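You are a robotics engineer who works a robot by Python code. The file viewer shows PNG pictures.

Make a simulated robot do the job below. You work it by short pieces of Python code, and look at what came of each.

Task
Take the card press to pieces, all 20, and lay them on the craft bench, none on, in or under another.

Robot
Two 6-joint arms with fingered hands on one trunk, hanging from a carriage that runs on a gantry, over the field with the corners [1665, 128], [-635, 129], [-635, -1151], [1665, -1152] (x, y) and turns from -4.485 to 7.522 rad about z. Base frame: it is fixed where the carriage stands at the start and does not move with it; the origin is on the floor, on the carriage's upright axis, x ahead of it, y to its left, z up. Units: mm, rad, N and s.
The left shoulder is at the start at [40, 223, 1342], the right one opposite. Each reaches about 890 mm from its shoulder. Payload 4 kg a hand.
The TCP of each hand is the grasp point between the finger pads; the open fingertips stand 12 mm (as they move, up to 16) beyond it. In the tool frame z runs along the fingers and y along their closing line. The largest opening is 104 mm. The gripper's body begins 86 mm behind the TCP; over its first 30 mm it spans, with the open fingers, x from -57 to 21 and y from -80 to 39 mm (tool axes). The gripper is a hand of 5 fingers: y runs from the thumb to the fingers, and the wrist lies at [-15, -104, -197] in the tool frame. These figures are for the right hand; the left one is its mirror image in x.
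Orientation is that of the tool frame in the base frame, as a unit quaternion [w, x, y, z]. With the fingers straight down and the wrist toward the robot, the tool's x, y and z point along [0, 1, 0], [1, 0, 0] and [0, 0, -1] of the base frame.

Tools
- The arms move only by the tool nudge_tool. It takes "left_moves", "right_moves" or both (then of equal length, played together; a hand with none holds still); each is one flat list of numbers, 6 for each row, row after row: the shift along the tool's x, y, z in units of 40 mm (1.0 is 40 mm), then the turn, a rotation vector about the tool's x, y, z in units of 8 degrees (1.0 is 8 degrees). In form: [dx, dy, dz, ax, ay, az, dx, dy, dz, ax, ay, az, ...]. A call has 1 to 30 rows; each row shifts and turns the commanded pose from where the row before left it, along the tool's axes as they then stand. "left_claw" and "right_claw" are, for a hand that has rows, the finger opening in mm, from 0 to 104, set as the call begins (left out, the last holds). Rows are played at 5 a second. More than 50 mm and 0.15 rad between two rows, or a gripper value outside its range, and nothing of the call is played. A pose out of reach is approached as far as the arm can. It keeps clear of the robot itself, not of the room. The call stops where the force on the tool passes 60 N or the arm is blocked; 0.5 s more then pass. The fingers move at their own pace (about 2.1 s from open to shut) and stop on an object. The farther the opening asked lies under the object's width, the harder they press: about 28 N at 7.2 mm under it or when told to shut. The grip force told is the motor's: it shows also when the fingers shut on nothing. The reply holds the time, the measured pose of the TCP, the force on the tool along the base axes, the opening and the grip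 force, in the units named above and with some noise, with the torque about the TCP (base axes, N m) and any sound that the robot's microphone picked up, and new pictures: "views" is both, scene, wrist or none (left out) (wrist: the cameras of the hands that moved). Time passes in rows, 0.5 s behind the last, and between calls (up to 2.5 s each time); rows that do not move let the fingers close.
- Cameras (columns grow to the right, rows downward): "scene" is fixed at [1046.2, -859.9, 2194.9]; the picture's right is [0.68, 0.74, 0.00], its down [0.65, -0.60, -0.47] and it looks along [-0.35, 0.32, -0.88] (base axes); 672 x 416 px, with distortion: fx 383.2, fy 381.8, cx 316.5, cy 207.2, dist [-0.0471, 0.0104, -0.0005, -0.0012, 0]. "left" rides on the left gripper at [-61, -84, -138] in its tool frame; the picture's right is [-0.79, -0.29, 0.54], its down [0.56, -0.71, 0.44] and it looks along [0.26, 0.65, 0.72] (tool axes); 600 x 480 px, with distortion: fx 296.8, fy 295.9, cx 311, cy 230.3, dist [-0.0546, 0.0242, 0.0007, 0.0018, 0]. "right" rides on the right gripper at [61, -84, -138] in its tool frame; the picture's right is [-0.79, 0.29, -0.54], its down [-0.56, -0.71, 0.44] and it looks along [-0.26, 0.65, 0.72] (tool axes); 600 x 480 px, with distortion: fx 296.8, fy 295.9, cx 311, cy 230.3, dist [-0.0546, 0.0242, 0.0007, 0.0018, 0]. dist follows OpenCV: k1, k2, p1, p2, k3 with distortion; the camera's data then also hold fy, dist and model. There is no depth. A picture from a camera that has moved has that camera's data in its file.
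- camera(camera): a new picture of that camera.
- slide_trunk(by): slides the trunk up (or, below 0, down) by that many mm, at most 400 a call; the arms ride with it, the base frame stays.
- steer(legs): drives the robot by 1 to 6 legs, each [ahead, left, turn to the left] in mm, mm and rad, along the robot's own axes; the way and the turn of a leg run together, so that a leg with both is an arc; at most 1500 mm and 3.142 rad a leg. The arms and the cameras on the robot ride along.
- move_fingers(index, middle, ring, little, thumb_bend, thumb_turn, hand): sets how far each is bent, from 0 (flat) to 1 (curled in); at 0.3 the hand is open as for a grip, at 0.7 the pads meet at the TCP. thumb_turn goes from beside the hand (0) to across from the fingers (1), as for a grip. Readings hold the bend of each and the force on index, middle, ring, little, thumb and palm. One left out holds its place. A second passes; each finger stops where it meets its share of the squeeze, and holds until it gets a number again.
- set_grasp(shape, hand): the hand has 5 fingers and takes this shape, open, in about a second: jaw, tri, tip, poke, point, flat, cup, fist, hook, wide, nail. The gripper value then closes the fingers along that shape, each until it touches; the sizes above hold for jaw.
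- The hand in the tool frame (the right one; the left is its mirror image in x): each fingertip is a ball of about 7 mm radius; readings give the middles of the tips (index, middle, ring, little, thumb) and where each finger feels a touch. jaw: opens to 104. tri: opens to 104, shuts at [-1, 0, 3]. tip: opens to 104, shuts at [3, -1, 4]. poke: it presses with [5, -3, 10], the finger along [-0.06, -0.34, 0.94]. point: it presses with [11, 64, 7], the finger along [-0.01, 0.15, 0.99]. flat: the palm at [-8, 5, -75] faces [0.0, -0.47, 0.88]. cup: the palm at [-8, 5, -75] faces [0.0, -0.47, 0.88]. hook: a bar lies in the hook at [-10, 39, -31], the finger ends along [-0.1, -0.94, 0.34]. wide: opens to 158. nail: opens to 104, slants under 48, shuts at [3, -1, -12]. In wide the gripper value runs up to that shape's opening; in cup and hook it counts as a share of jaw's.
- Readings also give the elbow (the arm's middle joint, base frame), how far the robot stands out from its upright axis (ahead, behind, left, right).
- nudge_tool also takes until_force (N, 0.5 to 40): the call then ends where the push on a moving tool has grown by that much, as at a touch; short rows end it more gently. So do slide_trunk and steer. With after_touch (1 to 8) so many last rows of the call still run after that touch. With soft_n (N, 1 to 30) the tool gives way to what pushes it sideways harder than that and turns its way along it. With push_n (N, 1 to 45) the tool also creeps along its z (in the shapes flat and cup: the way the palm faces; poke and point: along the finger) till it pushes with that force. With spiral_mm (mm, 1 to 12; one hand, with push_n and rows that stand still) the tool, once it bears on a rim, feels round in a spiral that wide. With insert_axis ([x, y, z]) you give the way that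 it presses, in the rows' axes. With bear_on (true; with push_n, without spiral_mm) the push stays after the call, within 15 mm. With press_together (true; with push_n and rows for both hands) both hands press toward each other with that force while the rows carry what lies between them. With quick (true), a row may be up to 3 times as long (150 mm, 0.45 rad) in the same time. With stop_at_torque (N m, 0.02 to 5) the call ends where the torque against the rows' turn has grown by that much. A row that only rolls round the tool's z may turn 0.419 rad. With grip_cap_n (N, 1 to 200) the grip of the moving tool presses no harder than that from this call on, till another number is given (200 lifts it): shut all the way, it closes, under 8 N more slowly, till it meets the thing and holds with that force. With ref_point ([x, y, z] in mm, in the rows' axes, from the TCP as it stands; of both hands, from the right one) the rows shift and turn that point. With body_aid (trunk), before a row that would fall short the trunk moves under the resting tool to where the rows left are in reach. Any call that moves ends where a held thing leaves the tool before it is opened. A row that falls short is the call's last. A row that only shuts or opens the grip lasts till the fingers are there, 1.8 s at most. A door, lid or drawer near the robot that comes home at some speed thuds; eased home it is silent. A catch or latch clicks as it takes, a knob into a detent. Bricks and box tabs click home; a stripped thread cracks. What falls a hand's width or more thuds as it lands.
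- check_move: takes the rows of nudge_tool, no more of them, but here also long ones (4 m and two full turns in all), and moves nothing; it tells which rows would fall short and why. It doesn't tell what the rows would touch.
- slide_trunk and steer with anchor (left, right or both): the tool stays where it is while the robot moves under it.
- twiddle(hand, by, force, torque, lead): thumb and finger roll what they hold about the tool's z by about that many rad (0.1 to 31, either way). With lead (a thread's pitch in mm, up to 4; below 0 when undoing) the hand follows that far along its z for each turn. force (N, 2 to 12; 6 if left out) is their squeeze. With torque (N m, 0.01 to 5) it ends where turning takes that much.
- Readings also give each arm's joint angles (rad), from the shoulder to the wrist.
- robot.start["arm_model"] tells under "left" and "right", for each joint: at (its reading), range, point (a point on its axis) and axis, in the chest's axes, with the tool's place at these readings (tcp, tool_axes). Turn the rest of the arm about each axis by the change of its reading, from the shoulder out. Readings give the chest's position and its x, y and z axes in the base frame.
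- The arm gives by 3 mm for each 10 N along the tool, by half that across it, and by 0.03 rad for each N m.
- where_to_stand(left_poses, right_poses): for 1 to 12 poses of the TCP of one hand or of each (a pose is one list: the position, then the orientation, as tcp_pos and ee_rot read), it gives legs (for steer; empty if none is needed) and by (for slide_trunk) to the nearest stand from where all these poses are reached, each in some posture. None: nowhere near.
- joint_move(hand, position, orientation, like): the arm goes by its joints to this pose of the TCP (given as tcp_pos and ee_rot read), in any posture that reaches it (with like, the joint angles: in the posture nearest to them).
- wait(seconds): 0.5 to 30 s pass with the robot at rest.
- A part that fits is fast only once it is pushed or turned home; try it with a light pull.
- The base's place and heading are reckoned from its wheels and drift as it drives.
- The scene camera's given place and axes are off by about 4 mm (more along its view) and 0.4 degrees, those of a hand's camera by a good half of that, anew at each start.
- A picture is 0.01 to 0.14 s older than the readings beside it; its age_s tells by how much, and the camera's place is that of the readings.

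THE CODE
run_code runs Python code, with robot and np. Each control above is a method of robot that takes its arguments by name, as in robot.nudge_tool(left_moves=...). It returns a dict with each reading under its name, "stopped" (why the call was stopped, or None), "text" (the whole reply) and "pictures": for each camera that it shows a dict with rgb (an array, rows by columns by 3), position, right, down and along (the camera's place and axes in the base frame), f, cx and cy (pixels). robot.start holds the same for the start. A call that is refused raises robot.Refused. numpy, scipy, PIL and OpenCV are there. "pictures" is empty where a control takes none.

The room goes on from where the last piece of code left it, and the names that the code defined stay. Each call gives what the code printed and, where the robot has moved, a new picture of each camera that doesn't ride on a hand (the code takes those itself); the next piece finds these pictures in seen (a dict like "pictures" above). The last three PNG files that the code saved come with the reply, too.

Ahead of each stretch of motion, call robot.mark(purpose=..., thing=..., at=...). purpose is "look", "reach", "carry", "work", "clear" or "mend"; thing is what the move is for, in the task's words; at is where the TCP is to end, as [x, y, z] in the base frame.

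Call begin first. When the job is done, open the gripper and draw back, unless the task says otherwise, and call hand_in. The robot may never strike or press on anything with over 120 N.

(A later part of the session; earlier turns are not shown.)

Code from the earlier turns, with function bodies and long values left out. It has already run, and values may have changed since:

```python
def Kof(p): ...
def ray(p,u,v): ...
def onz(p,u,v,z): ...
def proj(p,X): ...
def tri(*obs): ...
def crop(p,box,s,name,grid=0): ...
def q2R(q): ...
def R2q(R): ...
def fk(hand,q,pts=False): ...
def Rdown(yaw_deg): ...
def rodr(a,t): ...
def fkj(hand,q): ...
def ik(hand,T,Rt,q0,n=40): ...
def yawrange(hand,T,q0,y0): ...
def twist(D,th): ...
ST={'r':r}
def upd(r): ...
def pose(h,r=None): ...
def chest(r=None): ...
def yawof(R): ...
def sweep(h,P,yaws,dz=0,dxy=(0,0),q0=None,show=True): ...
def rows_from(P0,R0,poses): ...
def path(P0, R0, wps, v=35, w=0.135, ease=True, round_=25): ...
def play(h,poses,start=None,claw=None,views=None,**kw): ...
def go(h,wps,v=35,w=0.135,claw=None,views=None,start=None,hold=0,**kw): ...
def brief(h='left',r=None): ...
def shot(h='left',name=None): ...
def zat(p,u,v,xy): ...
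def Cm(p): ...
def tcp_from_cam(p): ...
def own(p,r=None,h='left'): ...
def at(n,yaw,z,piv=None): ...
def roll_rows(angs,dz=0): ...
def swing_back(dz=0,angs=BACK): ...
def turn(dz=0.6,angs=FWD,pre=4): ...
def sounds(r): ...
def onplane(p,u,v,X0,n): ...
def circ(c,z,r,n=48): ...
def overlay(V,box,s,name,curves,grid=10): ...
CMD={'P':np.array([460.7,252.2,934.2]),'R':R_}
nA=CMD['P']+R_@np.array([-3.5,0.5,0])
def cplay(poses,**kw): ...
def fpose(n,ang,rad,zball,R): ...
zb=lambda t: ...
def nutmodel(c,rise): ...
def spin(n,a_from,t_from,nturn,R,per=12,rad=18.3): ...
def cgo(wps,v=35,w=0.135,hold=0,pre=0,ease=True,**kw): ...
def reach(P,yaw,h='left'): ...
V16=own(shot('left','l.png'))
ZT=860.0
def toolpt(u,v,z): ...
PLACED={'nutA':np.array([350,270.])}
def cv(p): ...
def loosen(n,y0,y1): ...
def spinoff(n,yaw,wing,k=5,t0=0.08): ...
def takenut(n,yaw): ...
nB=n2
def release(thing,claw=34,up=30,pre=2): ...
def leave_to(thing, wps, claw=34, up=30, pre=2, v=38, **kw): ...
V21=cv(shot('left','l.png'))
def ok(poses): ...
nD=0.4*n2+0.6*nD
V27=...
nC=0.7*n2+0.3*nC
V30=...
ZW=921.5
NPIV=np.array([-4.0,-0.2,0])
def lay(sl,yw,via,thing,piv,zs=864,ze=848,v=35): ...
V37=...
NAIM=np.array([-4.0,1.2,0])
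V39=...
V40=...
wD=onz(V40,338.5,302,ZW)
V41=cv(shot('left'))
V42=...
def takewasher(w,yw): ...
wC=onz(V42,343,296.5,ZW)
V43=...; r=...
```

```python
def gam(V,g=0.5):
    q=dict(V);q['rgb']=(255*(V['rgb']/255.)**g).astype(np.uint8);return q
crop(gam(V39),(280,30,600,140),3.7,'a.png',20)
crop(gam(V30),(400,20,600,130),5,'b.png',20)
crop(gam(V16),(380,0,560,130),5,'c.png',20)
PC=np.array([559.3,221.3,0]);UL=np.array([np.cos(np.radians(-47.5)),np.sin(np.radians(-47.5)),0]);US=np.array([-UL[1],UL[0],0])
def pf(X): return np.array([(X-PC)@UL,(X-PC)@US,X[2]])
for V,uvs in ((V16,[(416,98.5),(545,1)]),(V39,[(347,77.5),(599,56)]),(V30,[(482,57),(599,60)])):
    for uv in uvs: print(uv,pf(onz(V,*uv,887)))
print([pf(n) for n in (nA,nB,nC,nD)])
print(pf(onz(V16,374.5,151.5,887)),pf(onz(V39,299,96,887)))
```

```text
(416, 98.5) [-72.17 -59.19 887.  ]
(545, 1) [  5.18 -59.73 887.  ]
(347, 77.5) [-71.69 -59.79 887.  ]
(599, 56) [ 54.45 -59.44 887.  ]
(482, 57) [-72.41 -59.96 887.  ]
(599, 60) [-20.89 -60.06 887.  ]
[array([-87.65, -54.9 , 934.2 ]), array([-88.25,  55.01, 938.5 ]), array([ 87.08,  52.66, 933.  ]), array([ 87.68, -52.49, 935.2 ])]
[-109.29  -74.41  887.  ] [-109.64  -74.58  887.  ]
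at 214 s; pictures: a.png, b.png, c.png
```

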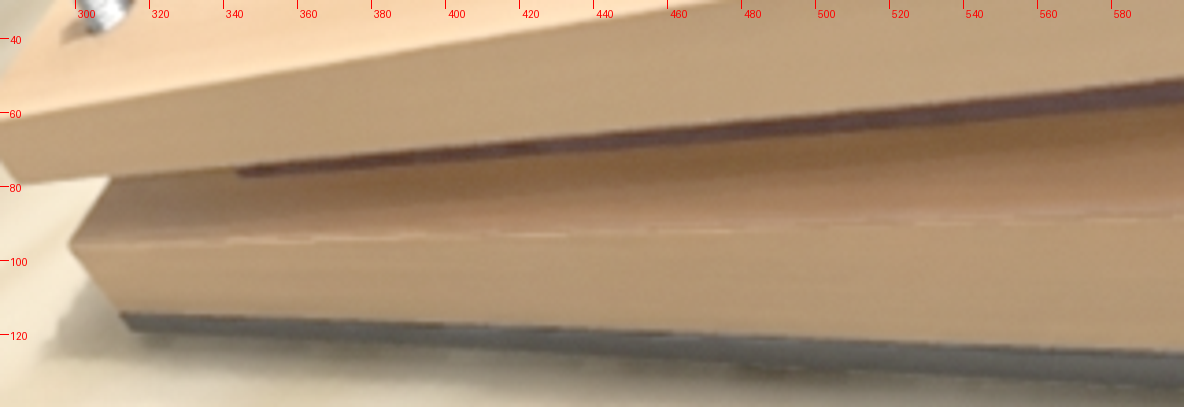

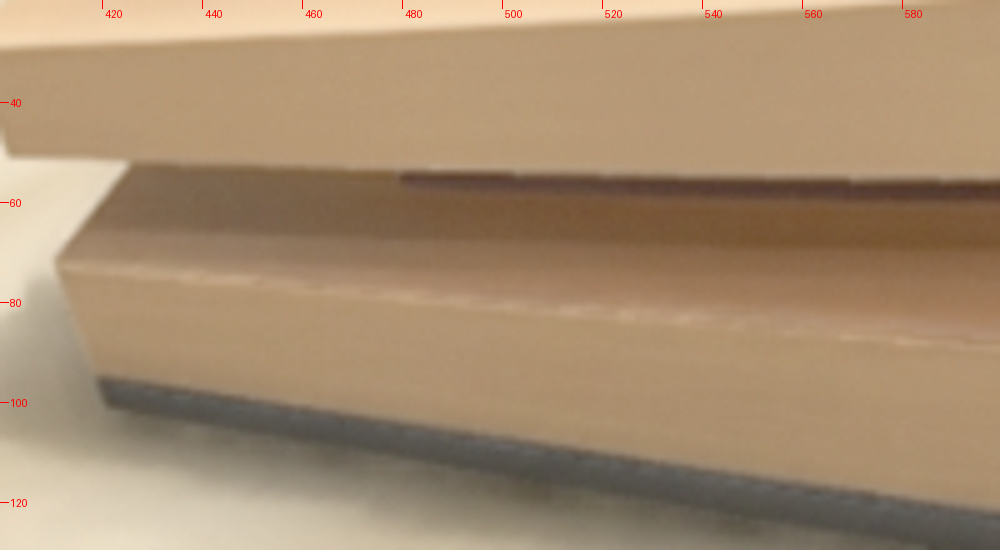

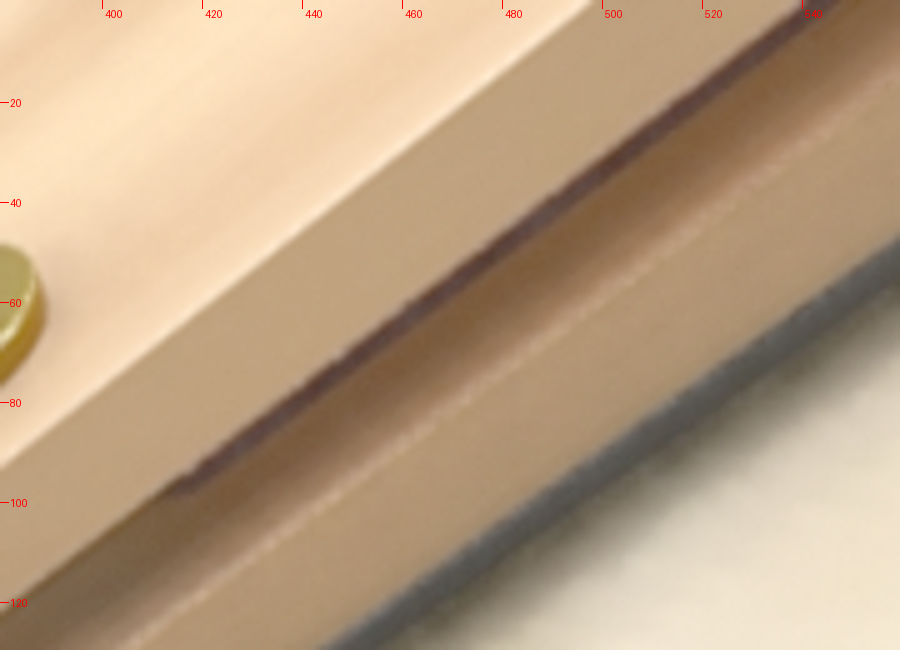

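```python
for dz in (0,-80,-150):
    print(dz)
    for P in ([700,400],[720,420],[750,400],[780,380],[760,350],[800,330]):
        out=[]
        for yaw in (42,65,90):
            res=sweep('left',[P[0],P[1],891],[yaw],dz,q0=[0.6,0.1,0,1.0,0,-1.4,0],show=False);out.append((yaw,round(res[0][1]),round(float(res[0][0][3]),2)))
        print('  ',P,out)
print(ST['r']['robot x, y, heading'],ST['r']['chest position'])
```

```text
0
   [700, 400] [(42, 0, 0.44), (65, 0, 0.67), (90, 0, 0.56)]
   [720, 420] [(42, 24, 0.43), (65, 10, 0.18), (90, 19, 0.1)]
   [750, 400] [(42, 15, 0.43), (65, 0, 0.3), (90, 4, 0.27)]
   [780, 380] [(42, 5, 0.43), (65, 0, 0.44), (90, 1, 0.07)]
   [760, 350] [(42, 0, 0.82), (65, 0, 0.86), (90, 0, 0.73)]
   [800, 330] [(42, 0, 0.82), (65, 0, 0.83), (90, 0, 0.67)]
-80
   [700, 400] [(42, 0, 0.85), (65, 0, 0.95), (90, 0, 0.86)]
   [720, 420] [(42, 0, 0.5), (65, 0, 0.7), (90, 0, 0.59)]
   [750, 400] [(42, 0, 0.66), (65, 0, 0.77), (90, 0, 0.64)]
   [780, 380] [(42, 0, 0.75), (65, 0, 0.81), (90, 0, 0.67)]
   [760, 350] [(42, 0, 1.06), (65, 0, 1.09), (90, 0, 0.97)]
   [800, 330] [(42, 0, 1.06), (65, 0, 1.06), (90, 0, 0.92)]
-150
   [700, 400] [(42, 0, 0.99), (65, 0, 1.07), (90, 0, 0.99)]
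   [720, 420] [(42, 0, 0.74), (65, 0, 0.86), (90, 0, 0.77)]
   [750, 400] [(42, 0, 0.84), (65, 0, 0.91), (90, 0, 0.81)]
   [780, 380] [(42, 0, 0.9), (65, 0, 0.95), (90, 0, 0.82)]
   [760, 350] [(42, 0, 1.18), (65, 0, 1.2), (90, 0, 1.09)]
   [800, 330] [(42, 0, 1.17), (65, 0, 1.17), (90, 0, 1.04)]
[632.3, -394.3, 1.052] [633.1, -394.6, 1341.4]
at 214 s; pictures: none, as the robot has not moved
```

```python
for V,uvs in ((V37,[(300,171),(540,3)]),(V27,[(262,104),(287,47)]),(V40,[(240,128),(385,3)])):
    print([onz(V,*uv,ZT)[:2] for uv in uvs])
print('front edge',[onz(V40,*uv,ZT)[:2] for uv in [(330,468),(597,356)]],[onz(V21,*uv,ZT)[:2] for uv in [(403,10),(525,465)]])
HC=np.array([560,221.3,0])
wps=[at([452,152],104,935,NPIV),at([500,185],75,965,NPIV),(np.array([560,221.3,975]),Rdown(42.5))]
if ok(path(CMD['P'],CMD['R'],[(CMD['P']+[0,0,30],CMD['R'])]+wps)):
    r=leave_to('top board',wps,claw=35);brief()
    r=upd(robot.set_grasp(shape='tri',hand='left'));brief();print(r['left_fingertips'],r['left_bend'])
    V45=cv(shot('left','l.png'))
```

```text
[array([514.36, 528.34]), array([803.83, 532.16])]
[array([984.58, 517.92]), array([1144.12,  529.09])]
[array([506.25, 531.3 ]), array([803.81, 527.65])]
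front edge [array([502.27,  45.15]), array([679.37,  43.95])] [array([1018.91,   44.74]), array([488.58,  46.78])]
every row is in reach
t 218.2 P [560.6 223.3 976.4] yaw 42.8 z [-0.01  0.   -1.  ] w 34.6 grip 0.0 F [0.2, 0.4, -0.1] T [0.04, 0.03, 0.0] ff [0.0, 0.1, 0.0, 0.0, 0.1, 0.1]
t 219.1 P [560.4 223.3 976.3] yaw 42.9 z [-0.    0.01 -1.  ] w 98.0 grip 0.0 F [-0.1, 0.8, 0.0] T [-0.01, -0.02, 0.0] ff [0.0, 0.0, 0.0, 0.0, 0.0, 0.1]
[[-10.8, 59.4, 3.3], [9.9, 56.4, 2.9], [26.8, -7.3, -56.2], [42.5, -10.1, -61.6], [-0.7, -57.6, 2.0]] [0.3, 0.32, 0.95, 0.97, 0.34, 0.98]
at 219 s; pictures: scene, l.png
```

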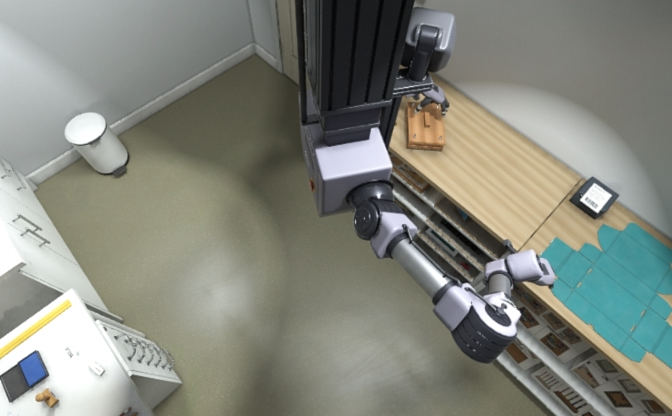

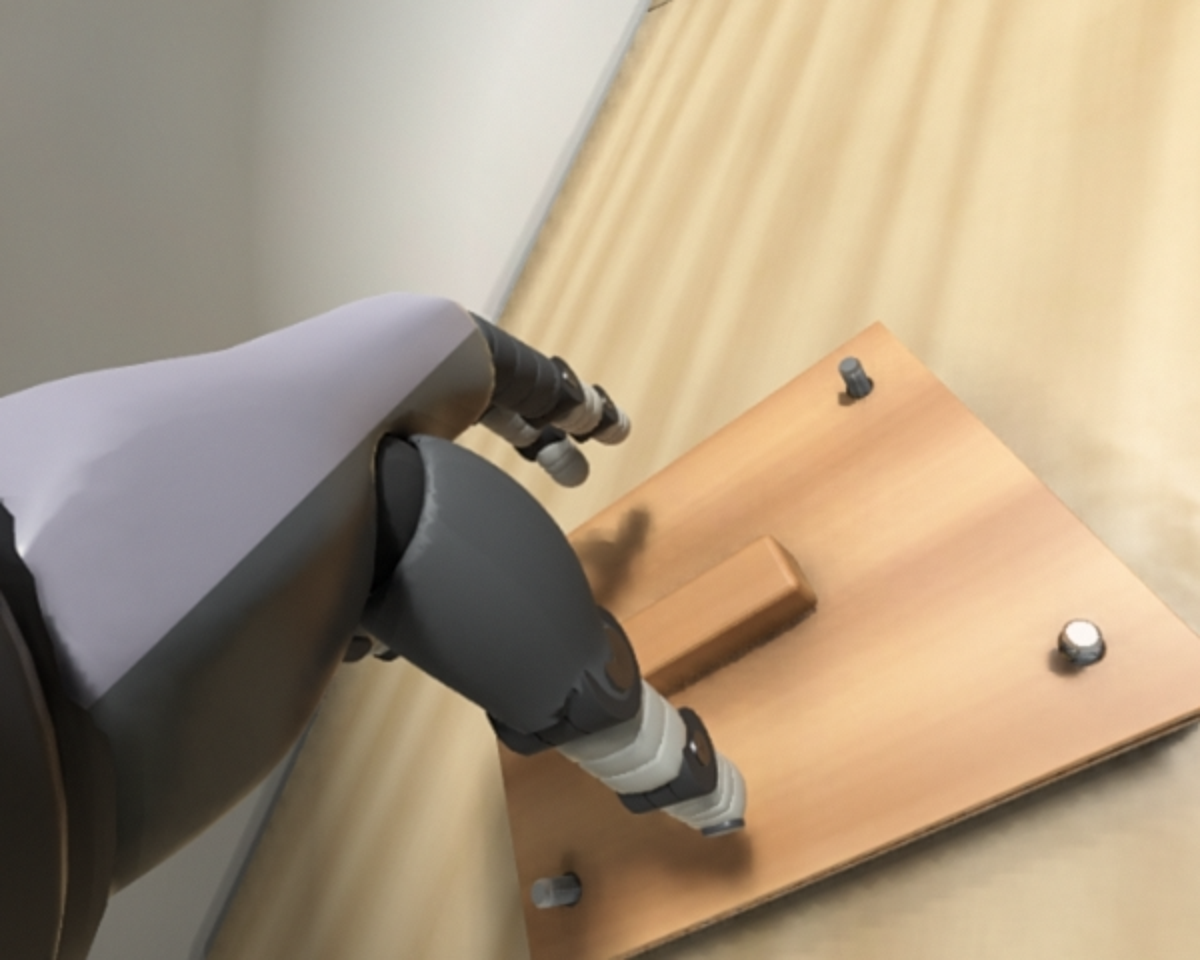

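```python
bA,bC,bD=[onz(V45,u,v,934.5) for u,v in [(270,446),(424.7,181.5),(540.3,316.5)]]
print(bA,bC,bD);HC=(bA+bC)/2;print(HC,np.degrees(np.arctan2(*(bD-bA)[[1,0]])))
h1,h2=onz(V45,384,268,938),onz(V45,400.5,293,938);print((h1-HC)@UL,(h1-HC)@US,(h2-HC)@UL,(h2-HC)@US)
TPIV=np.array([0.,0.5,0])
robot.mark(purpose='reach',thing='top board',at=[float(HC[0]),float(HC[1]),933])
r=cgo([at(HC,42.3,933,TPIV)],v=9,claw=40);brief();print(r['left_fingertips'],r.get('left_touch'))
r=cplay([(CMD['P'],CMD['R'])]*5,claw=0,grip_cap_n=24);brief();print(r['left_fingertips'],r.get('left_touch'))
V46=cv(shot('left','l.png'))
```

```text
[462.31 247.47 934.5 ] [659.14 190.34 934.5 ] [579.09 118.82 934.5 ]
[560.73 218.9  934.5 ] -47.769179336079745
32.352946333190395 10.559980818218985 33.59350024413102 -9.720674855484043
t 220.8 P [559.6 219.1 933.3] yaw 42.9 z [-0.    0.01 -1.  ] w 40.0 grip 0.1 F [-0.2, -0.6, 0.8] T [0.01, -0.05, -0.01] ff [0.1, 0.0, 0.1, 0.1, 0.0, 0.0]
[[-8.1, 27.3, 4.1], [9.9, 26.1, 3.9], [26.8, -7.3, -56.2], [42.5, -10.1, -61.6], [0.1, -27.8, 2.8]] None
t 223.1 P [560.  219.2 933.2] yaw 42.9 z [-0.    0.01 -1.  ] w 15.9 grip 23.6 F [1.5, 0.1, 0.5] T [0.03, -0.08, 0.0] ff [12.3, 10.6, 0.1, 0.0, 21.9, 0.1]
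[[-7.0, 14.7, 3.8], [10.0, 14.7, 3.0], [26.9, -6.4, -64.8], [41.0, -9.7, -68.6], [0.1, -15.3, 2.5]] [[-7.1, 11.2, 4.1], [10.4, 11.4, 3.3], None, None, [-0.5, -11.8, 1.6]]
at 223 s; pictures: scene, l.png
```

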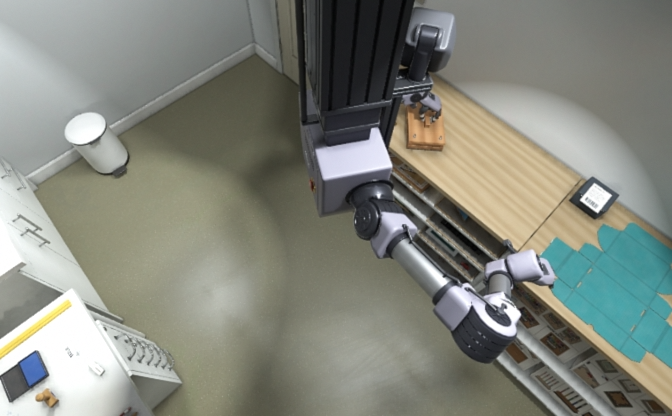

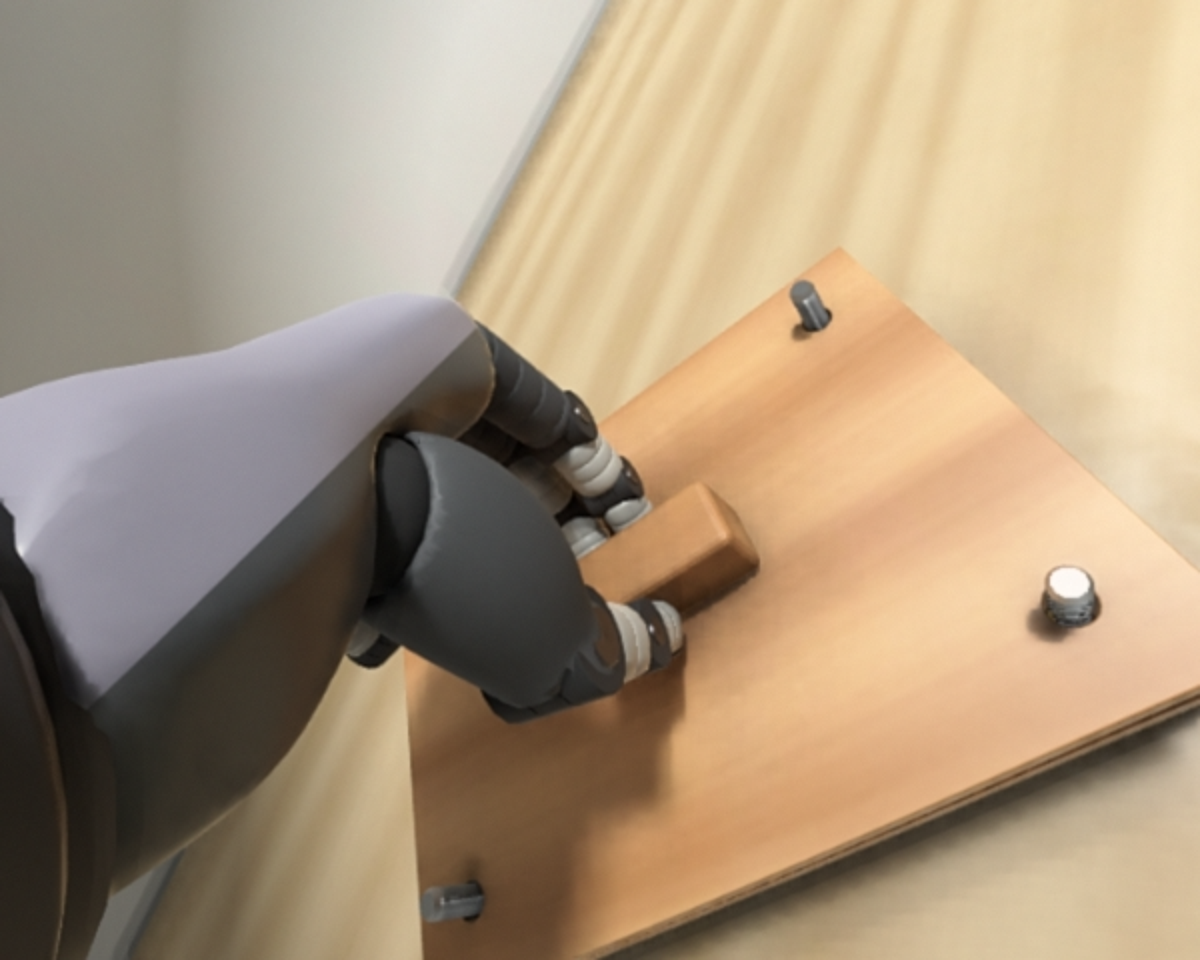

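```python
robot.mark(purpose='carry',thing='top board',at=[705,425,891])
P0=CMD['P'].copy()
r=cgo([(P0+[0,0,46],CMD['R'])],v=5,until_force=8.0);brief();print(r['left_fingertips'],r.get('left_touch'))
V47=cv(shot('left','l.png'))
```

```text
STOPPED: stopped in row 10 (left hand): the force on the tool changed by as much as was asked; the commanded pose now lies on the row's line, as far along as the tool got
t 225.7 P [559.4 218.5 967.8] yaw 42.9 z [-0.    0.01 -1.  ] w 15.0 grip 24.1 F [-0.8, 0.0, -3.1] T [-0.01, -0.02, -0.01] ff [11.9, 10.3, 0.1, 0.1, 21.9, 0.0]
[[-7.0, 14.7, 3.8], [10.0, 14.7, 3.0], [27.0, -3.7, -66.0], [43.4, -8.6, -70.2], [0.1, -15.3, 2.5]] [[-6.6, 11.1, 3.9], [10.0, 11.1, 3.3], None, None, [-0.1, -9.9, 2.5]]
at 226 s; pictures: scene, l.png
```

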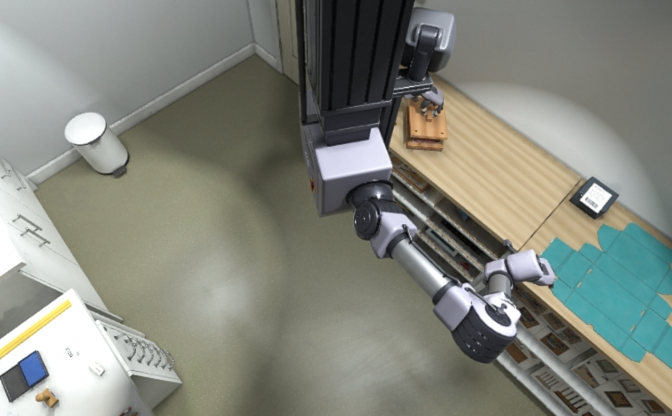

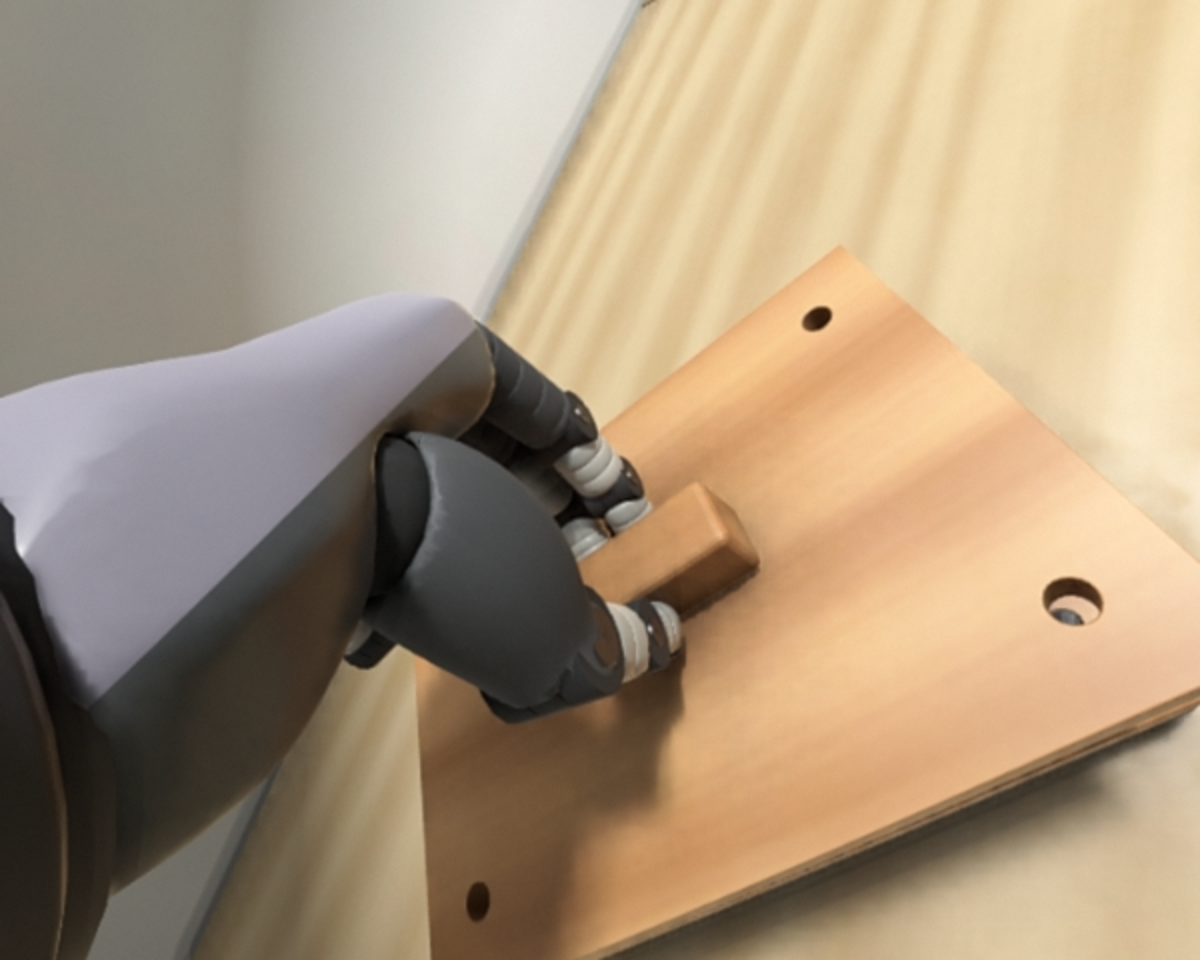

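```python
P0=CMD['P'].copy()
r=cgo([(P0+[0,0,12],CMD['R'])],v=6,until_force=6.0);brief()
wps=[at([600,280],55,980,TPIV),at([680,395],82,976,TPIV),at([705,425],90,970,TPIV)]
if not r.get('stopped') and ok(path(CMD['P'],CMD['R'],wps)):
    r=cgo(wps,v=28,w=0.11);brief();print(r['left_joint angles'],r['chest position'])
    V48=cv(shot('left','l.png'))
    s=robot.camera(camera='scene')['pictures']['scene'];crop(s,(380,70,480,170),9,'a.png',10)
```

```text
t 226.8 P [559.6 217.7 982.4] yaw 42.9 z [-0.    0.01 -1.  ] w 15.0 grip 23.6 F [0.0, 0.2, -4.0] T [0.02, 0.01, -0.01] ff [13.0, 9.7, 0.1, 0.0, 22.6, 0.1]
every row is in reach
t 229.5 P [705.8 424.5 969.3] yaw 90.0 z [ 0.   -0.01 -1.  ] w 14.7 grip 24.0 F [-0.4, -0.4, -4.0] T [-0.03, 0.01, -0.03] ff [11.8, 10.0, 0.0, 0.0, 21.6, 0.0]
[0.988, 0.042, 0.0, 0.583, -0.307, -1.016, 0.581] [633.0, -394.9, 1341.4]
at 230 s; pictures: scene, l.png, a.png
```

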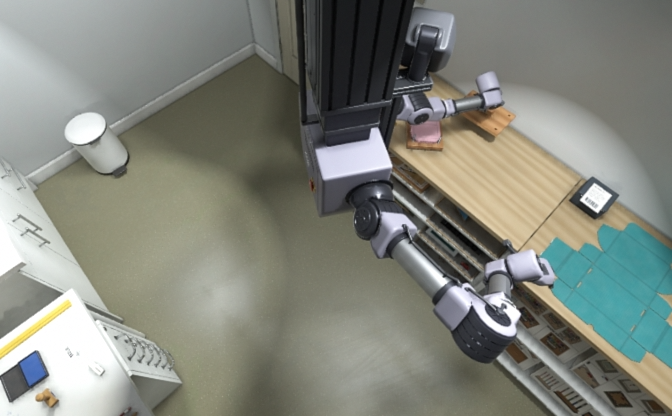

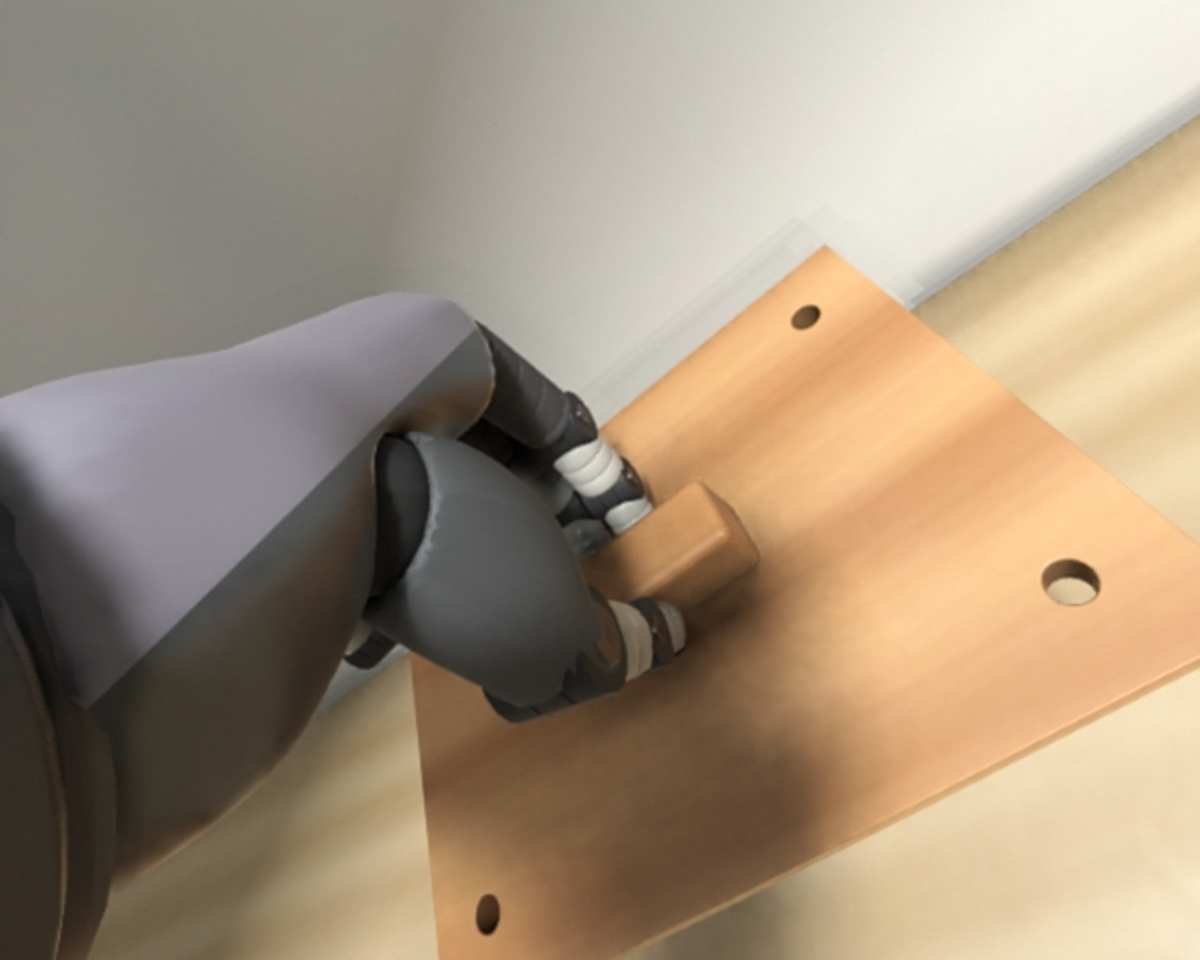

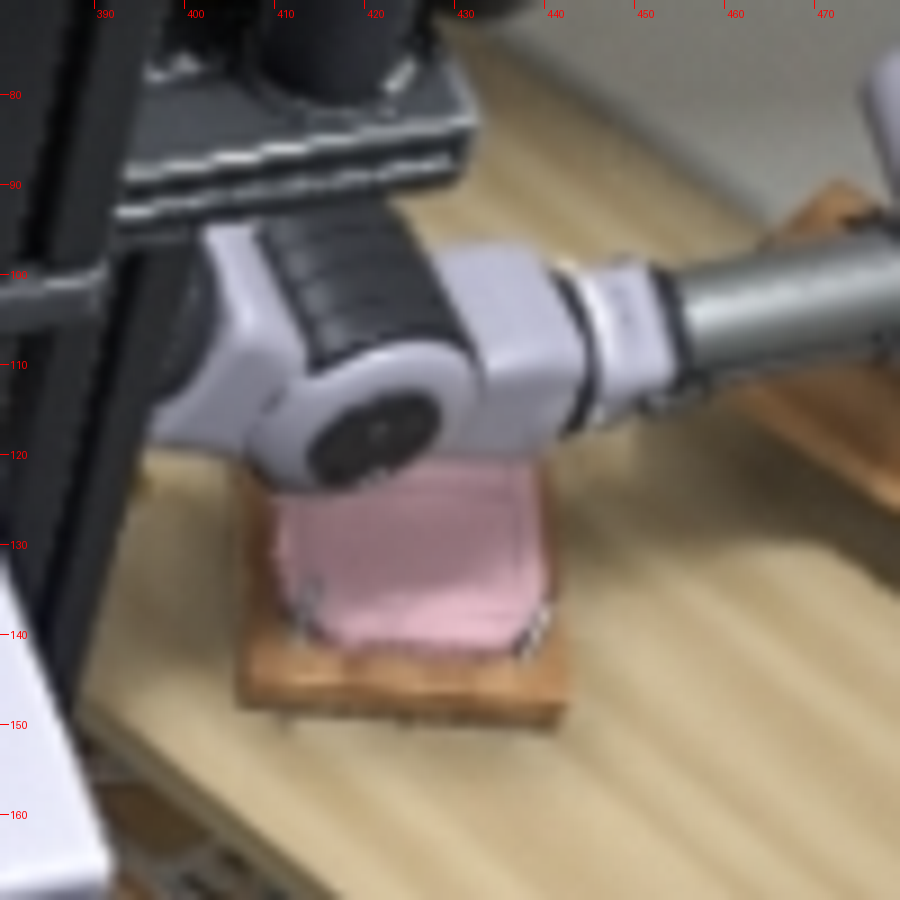

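```python
r=upd(robot.slide_trunk(by=-64));brief()
CMD['P']=CMD['P']+[0,0,-64]
r=cgo([(CMD['P']+[0,0,-24],CMD['R'])],v=4,until_force=4.5);brief();print(r['left_joint angles'],r['chest position'])
V49=cv(shot('left','l.png'))
```

```text
t 230.9 P [705.5 424.4 906.9] yaw 89.8 z [ 0.   -0.01 -1.  ] w 14.7 grip 23.9 F [0.0, 1.0, -3.6] T [0.02, -0.02, 0.0] ff [11.8, 10.6, 0.1, 0.0, 22.5, 0.0]
STOPPED: stopped in row 7 (left hand): the force on the tool changed by as much as was asked; the commanded pose now lies on the row's line, as far along as the tool got
t 232.7 P [705.6 425.2 889.7] yaw 89.8 z [ 0.   -0.01 -1.  ] w 15.0 grip 23.8 F [-0.5, -0.3, -2.3] T [0.02, -0.02, -0.01] ff [11.2, 10.8, 0.0, 0.0, 22.2, 0.0]
[0.991, 0.042, 0.0, 0.518, -0.321, -0.956, 0.604] [631.5, -395.1, 1279.1]
at 233 s; pictures: scene, l.png
```

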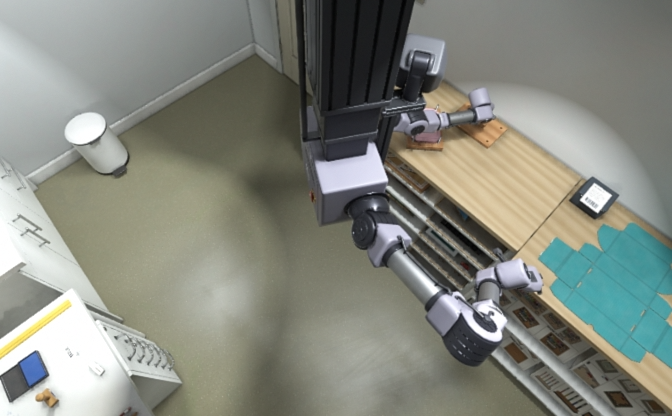

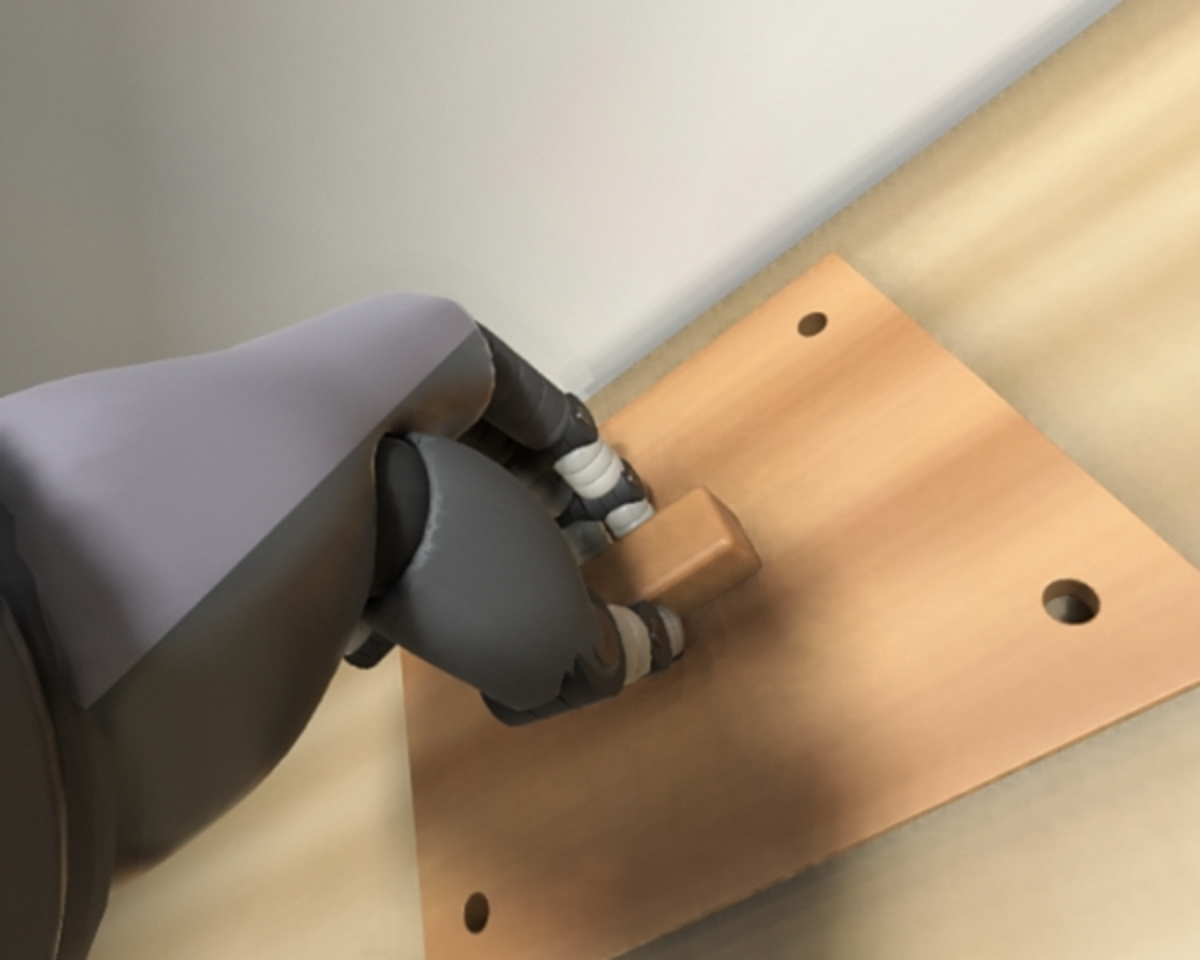

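```python
PLACED['board']=np.array([705,425])
wps=[(np.array([660,370,965.]),Rdown(80)),(np.array([520,235,985.]),Rdown(55))]
if ok(path(CMD['P'],CMD['R'],[(CMD['P']+[0,0,30],CMD['R'])]+wps)):
    r=leave_to('cards',wps,claw=45,pre=3);brief()
    V50=cv(shot('left','l.png'))
    s=robot.camera(camera='scene')['pictures']['scene'];crop(s,(380,70,520,170),7,'a.png',10)
```

```text
every row is in reach
t 237.0 P [519.4 233.3 985.7] yaw 55.1 z [ 0.    0.01 -1.  ] w 45.2 grip 0.1 F [0.4, 0.4, 0.8] T [0.01, 0.02, 0.03] ff [0.1, 0.1, 0.0, 0.0, 0.1, 0.1]
at 237 s; pictures: scene, l.png, a.png
```

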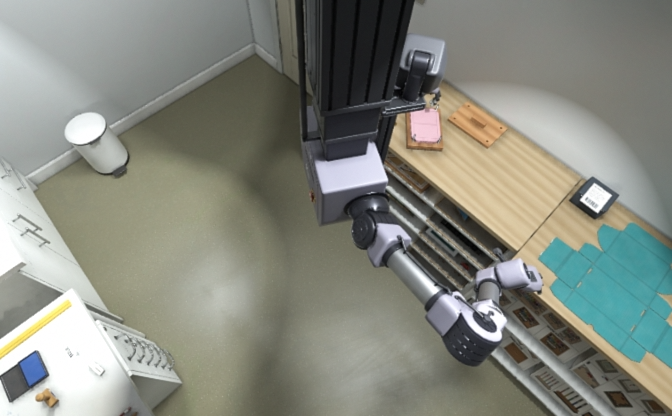

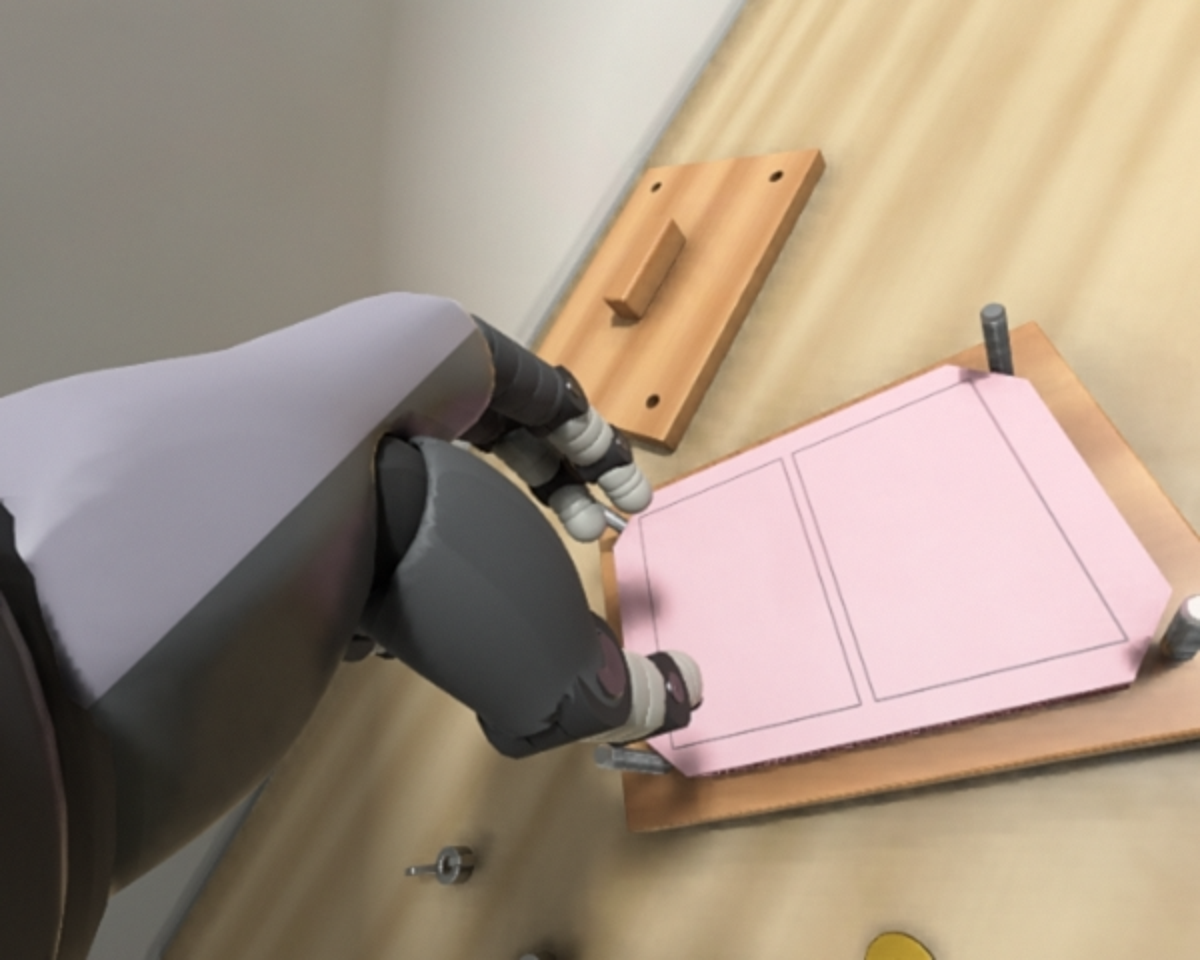

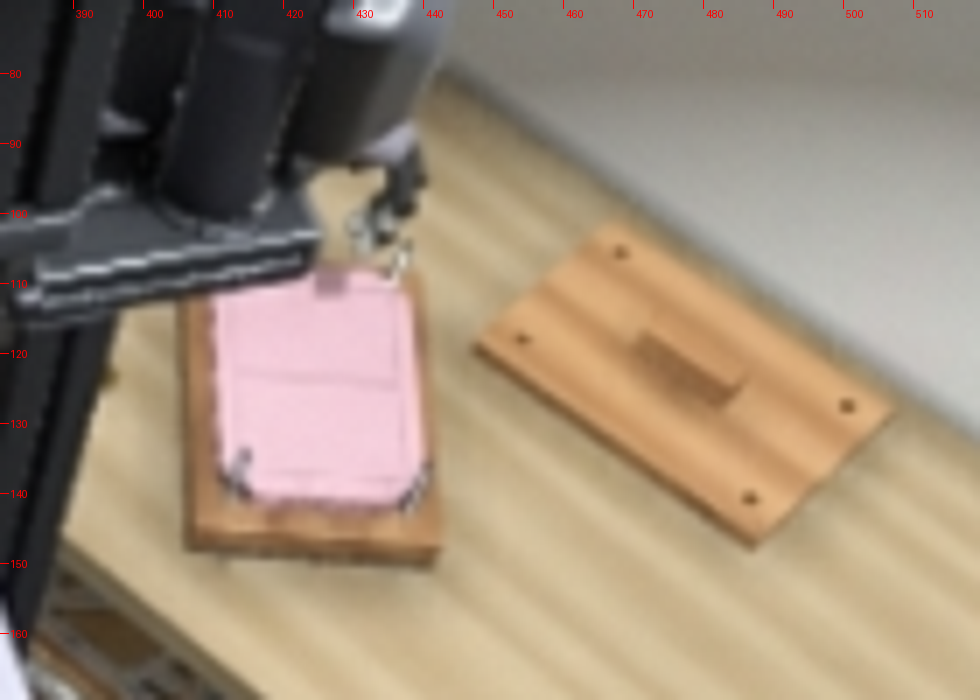

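```python
crop(V50,(290,330,450,420),7,'a.png',10)
crop(V50,(450,280,600,390),7,'b.png',10)
crop(V50,(450,140,560,230),8,'c.png',10)
bA,bC=[onz(V50,u,v,934.5) for u,v in [(301,378),(496.5,155.5)]];print(bA,bC,(bA+bC)/2)
PC=(bA+bC)/2;PC[2]=0
for z in (902,):
  for uv in [(474,182.5),(514.5,190),(585.5,295),(567,341),(345,388),(307,274),(320,259),(391,229.5),(396.5,227),(484.5,190.5),(563.5,319.5),(438,350),(429.5,352.5),(336.5,374)]:
    print(uv,pf(onz(V50,*uv,z)))
print(pf(onz(V50,517,161,887)),pf(onz(V50,314,415,887)))
```

```text
[461.18 248.64 934.5 ] [657.79 191.86 934.5 ] [559.49 220.25 934.5 ]
(474, 182.5) [ 71.58  62.43 902.  ]
(514.5, 190) [ 92.    41.97 902.  ]
(585.5, 295) [ 91.37 -40.39 902.  ]
(567, 341) [ 71.24 -61.41 902.  ]
(345, 388) [-70.8  -61.02 902.  ]
(307, 274) [-91.83  42.36 902.  ]
(320, 259) [-75.44  52.4  902.  ]
(391, 229.5) [ -2.58  52.06 902.  ]
(396.5, 227) [  2.55  52.23 902.  ]
(484.5, 190.5) [ 74.99  51.66 902.  ]
(563.5, 319.5) [ 75.33 -50.26 902.  ]
(438, 350) [  2.32 -50.22 902.  ]
(429.5, 352.5) [ -3.56 -50.49 902.  ]
(336.5, 374) [-76.12 -50.27 902.  ]
[108.9   75.13 887.  ] [-109.94  -74.09  887.  ]
at 237 s; pictures: a.png, b.png, c.png
```

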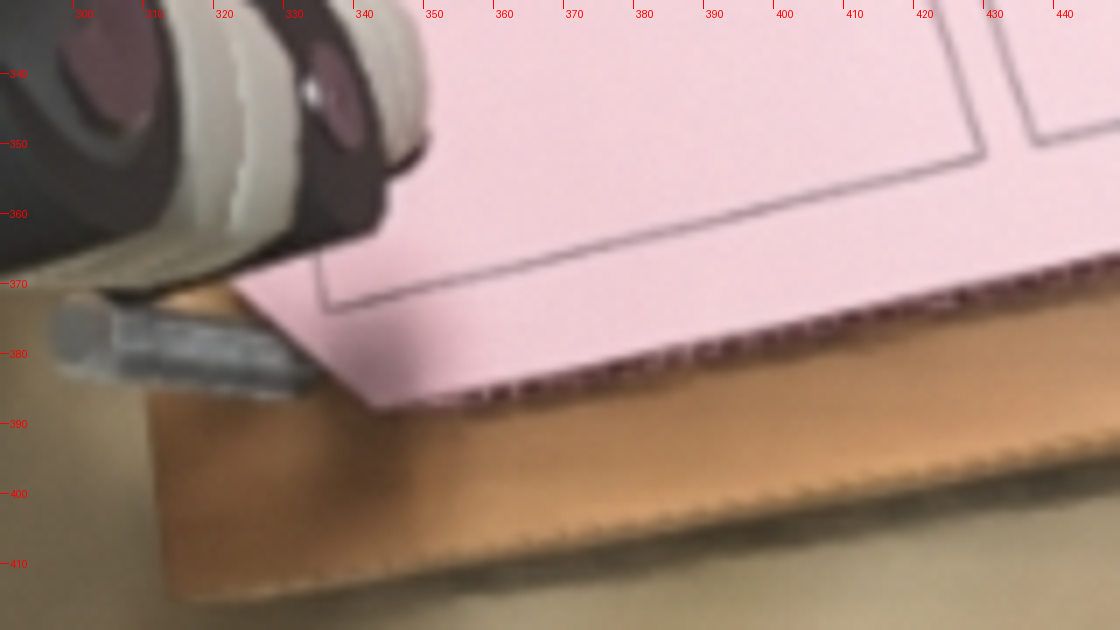

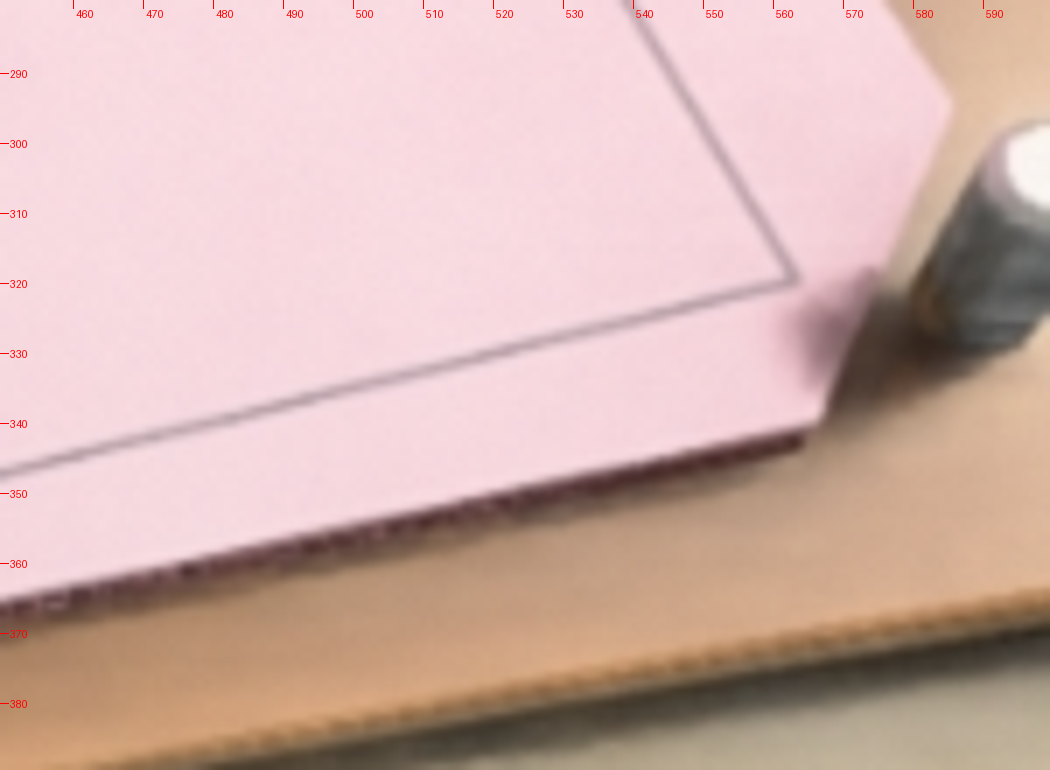

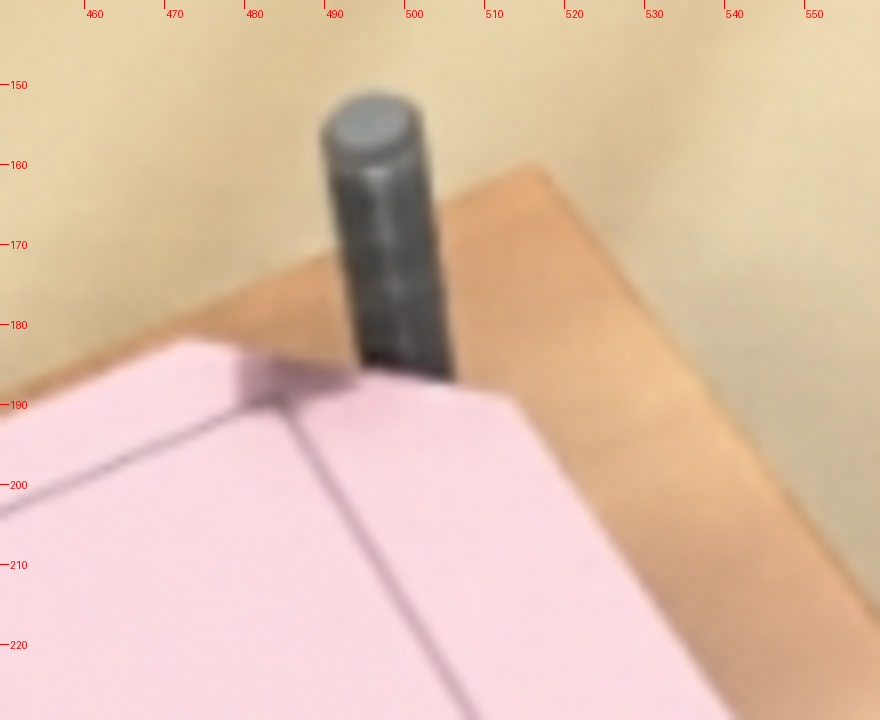

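```python
robot.mark(purpose='reach',thing='pad',at=[float(PC[0]),float(PC[1]),900])
r=upd(robot.move_fingers(index=0.18,middle=0.18,thumb_bend=0.18,hand='left'));brief();print(r['left_fingertips'],r['left_bend'],r['left_shape'])
V51=cv(shot('left','l.png'))
```

```text
t 238.3 P [519.  233.3 985.8] yaw 55.1 z [ 0.    0.01 -1.  ] w 127.1 grip 0.1 F [-0.5, 0.4, 0.7] T [0.02, -0.01, 0.0] ff [0.1, 0.1, 0.1, 0.1, 0.1, 0.0]
[[-11.8, 72.3, -4.2], [9.8, 75.0, 0.5], [25.3, -7.2, -55.2], [42.0, -10.0, -62.4], [4.8, -68.9, -3.6]] [0.2, 0.21, 0.95, 0.96, 0.18, 1.0] fingers
at 238 s; pictures: scene, l.png
```

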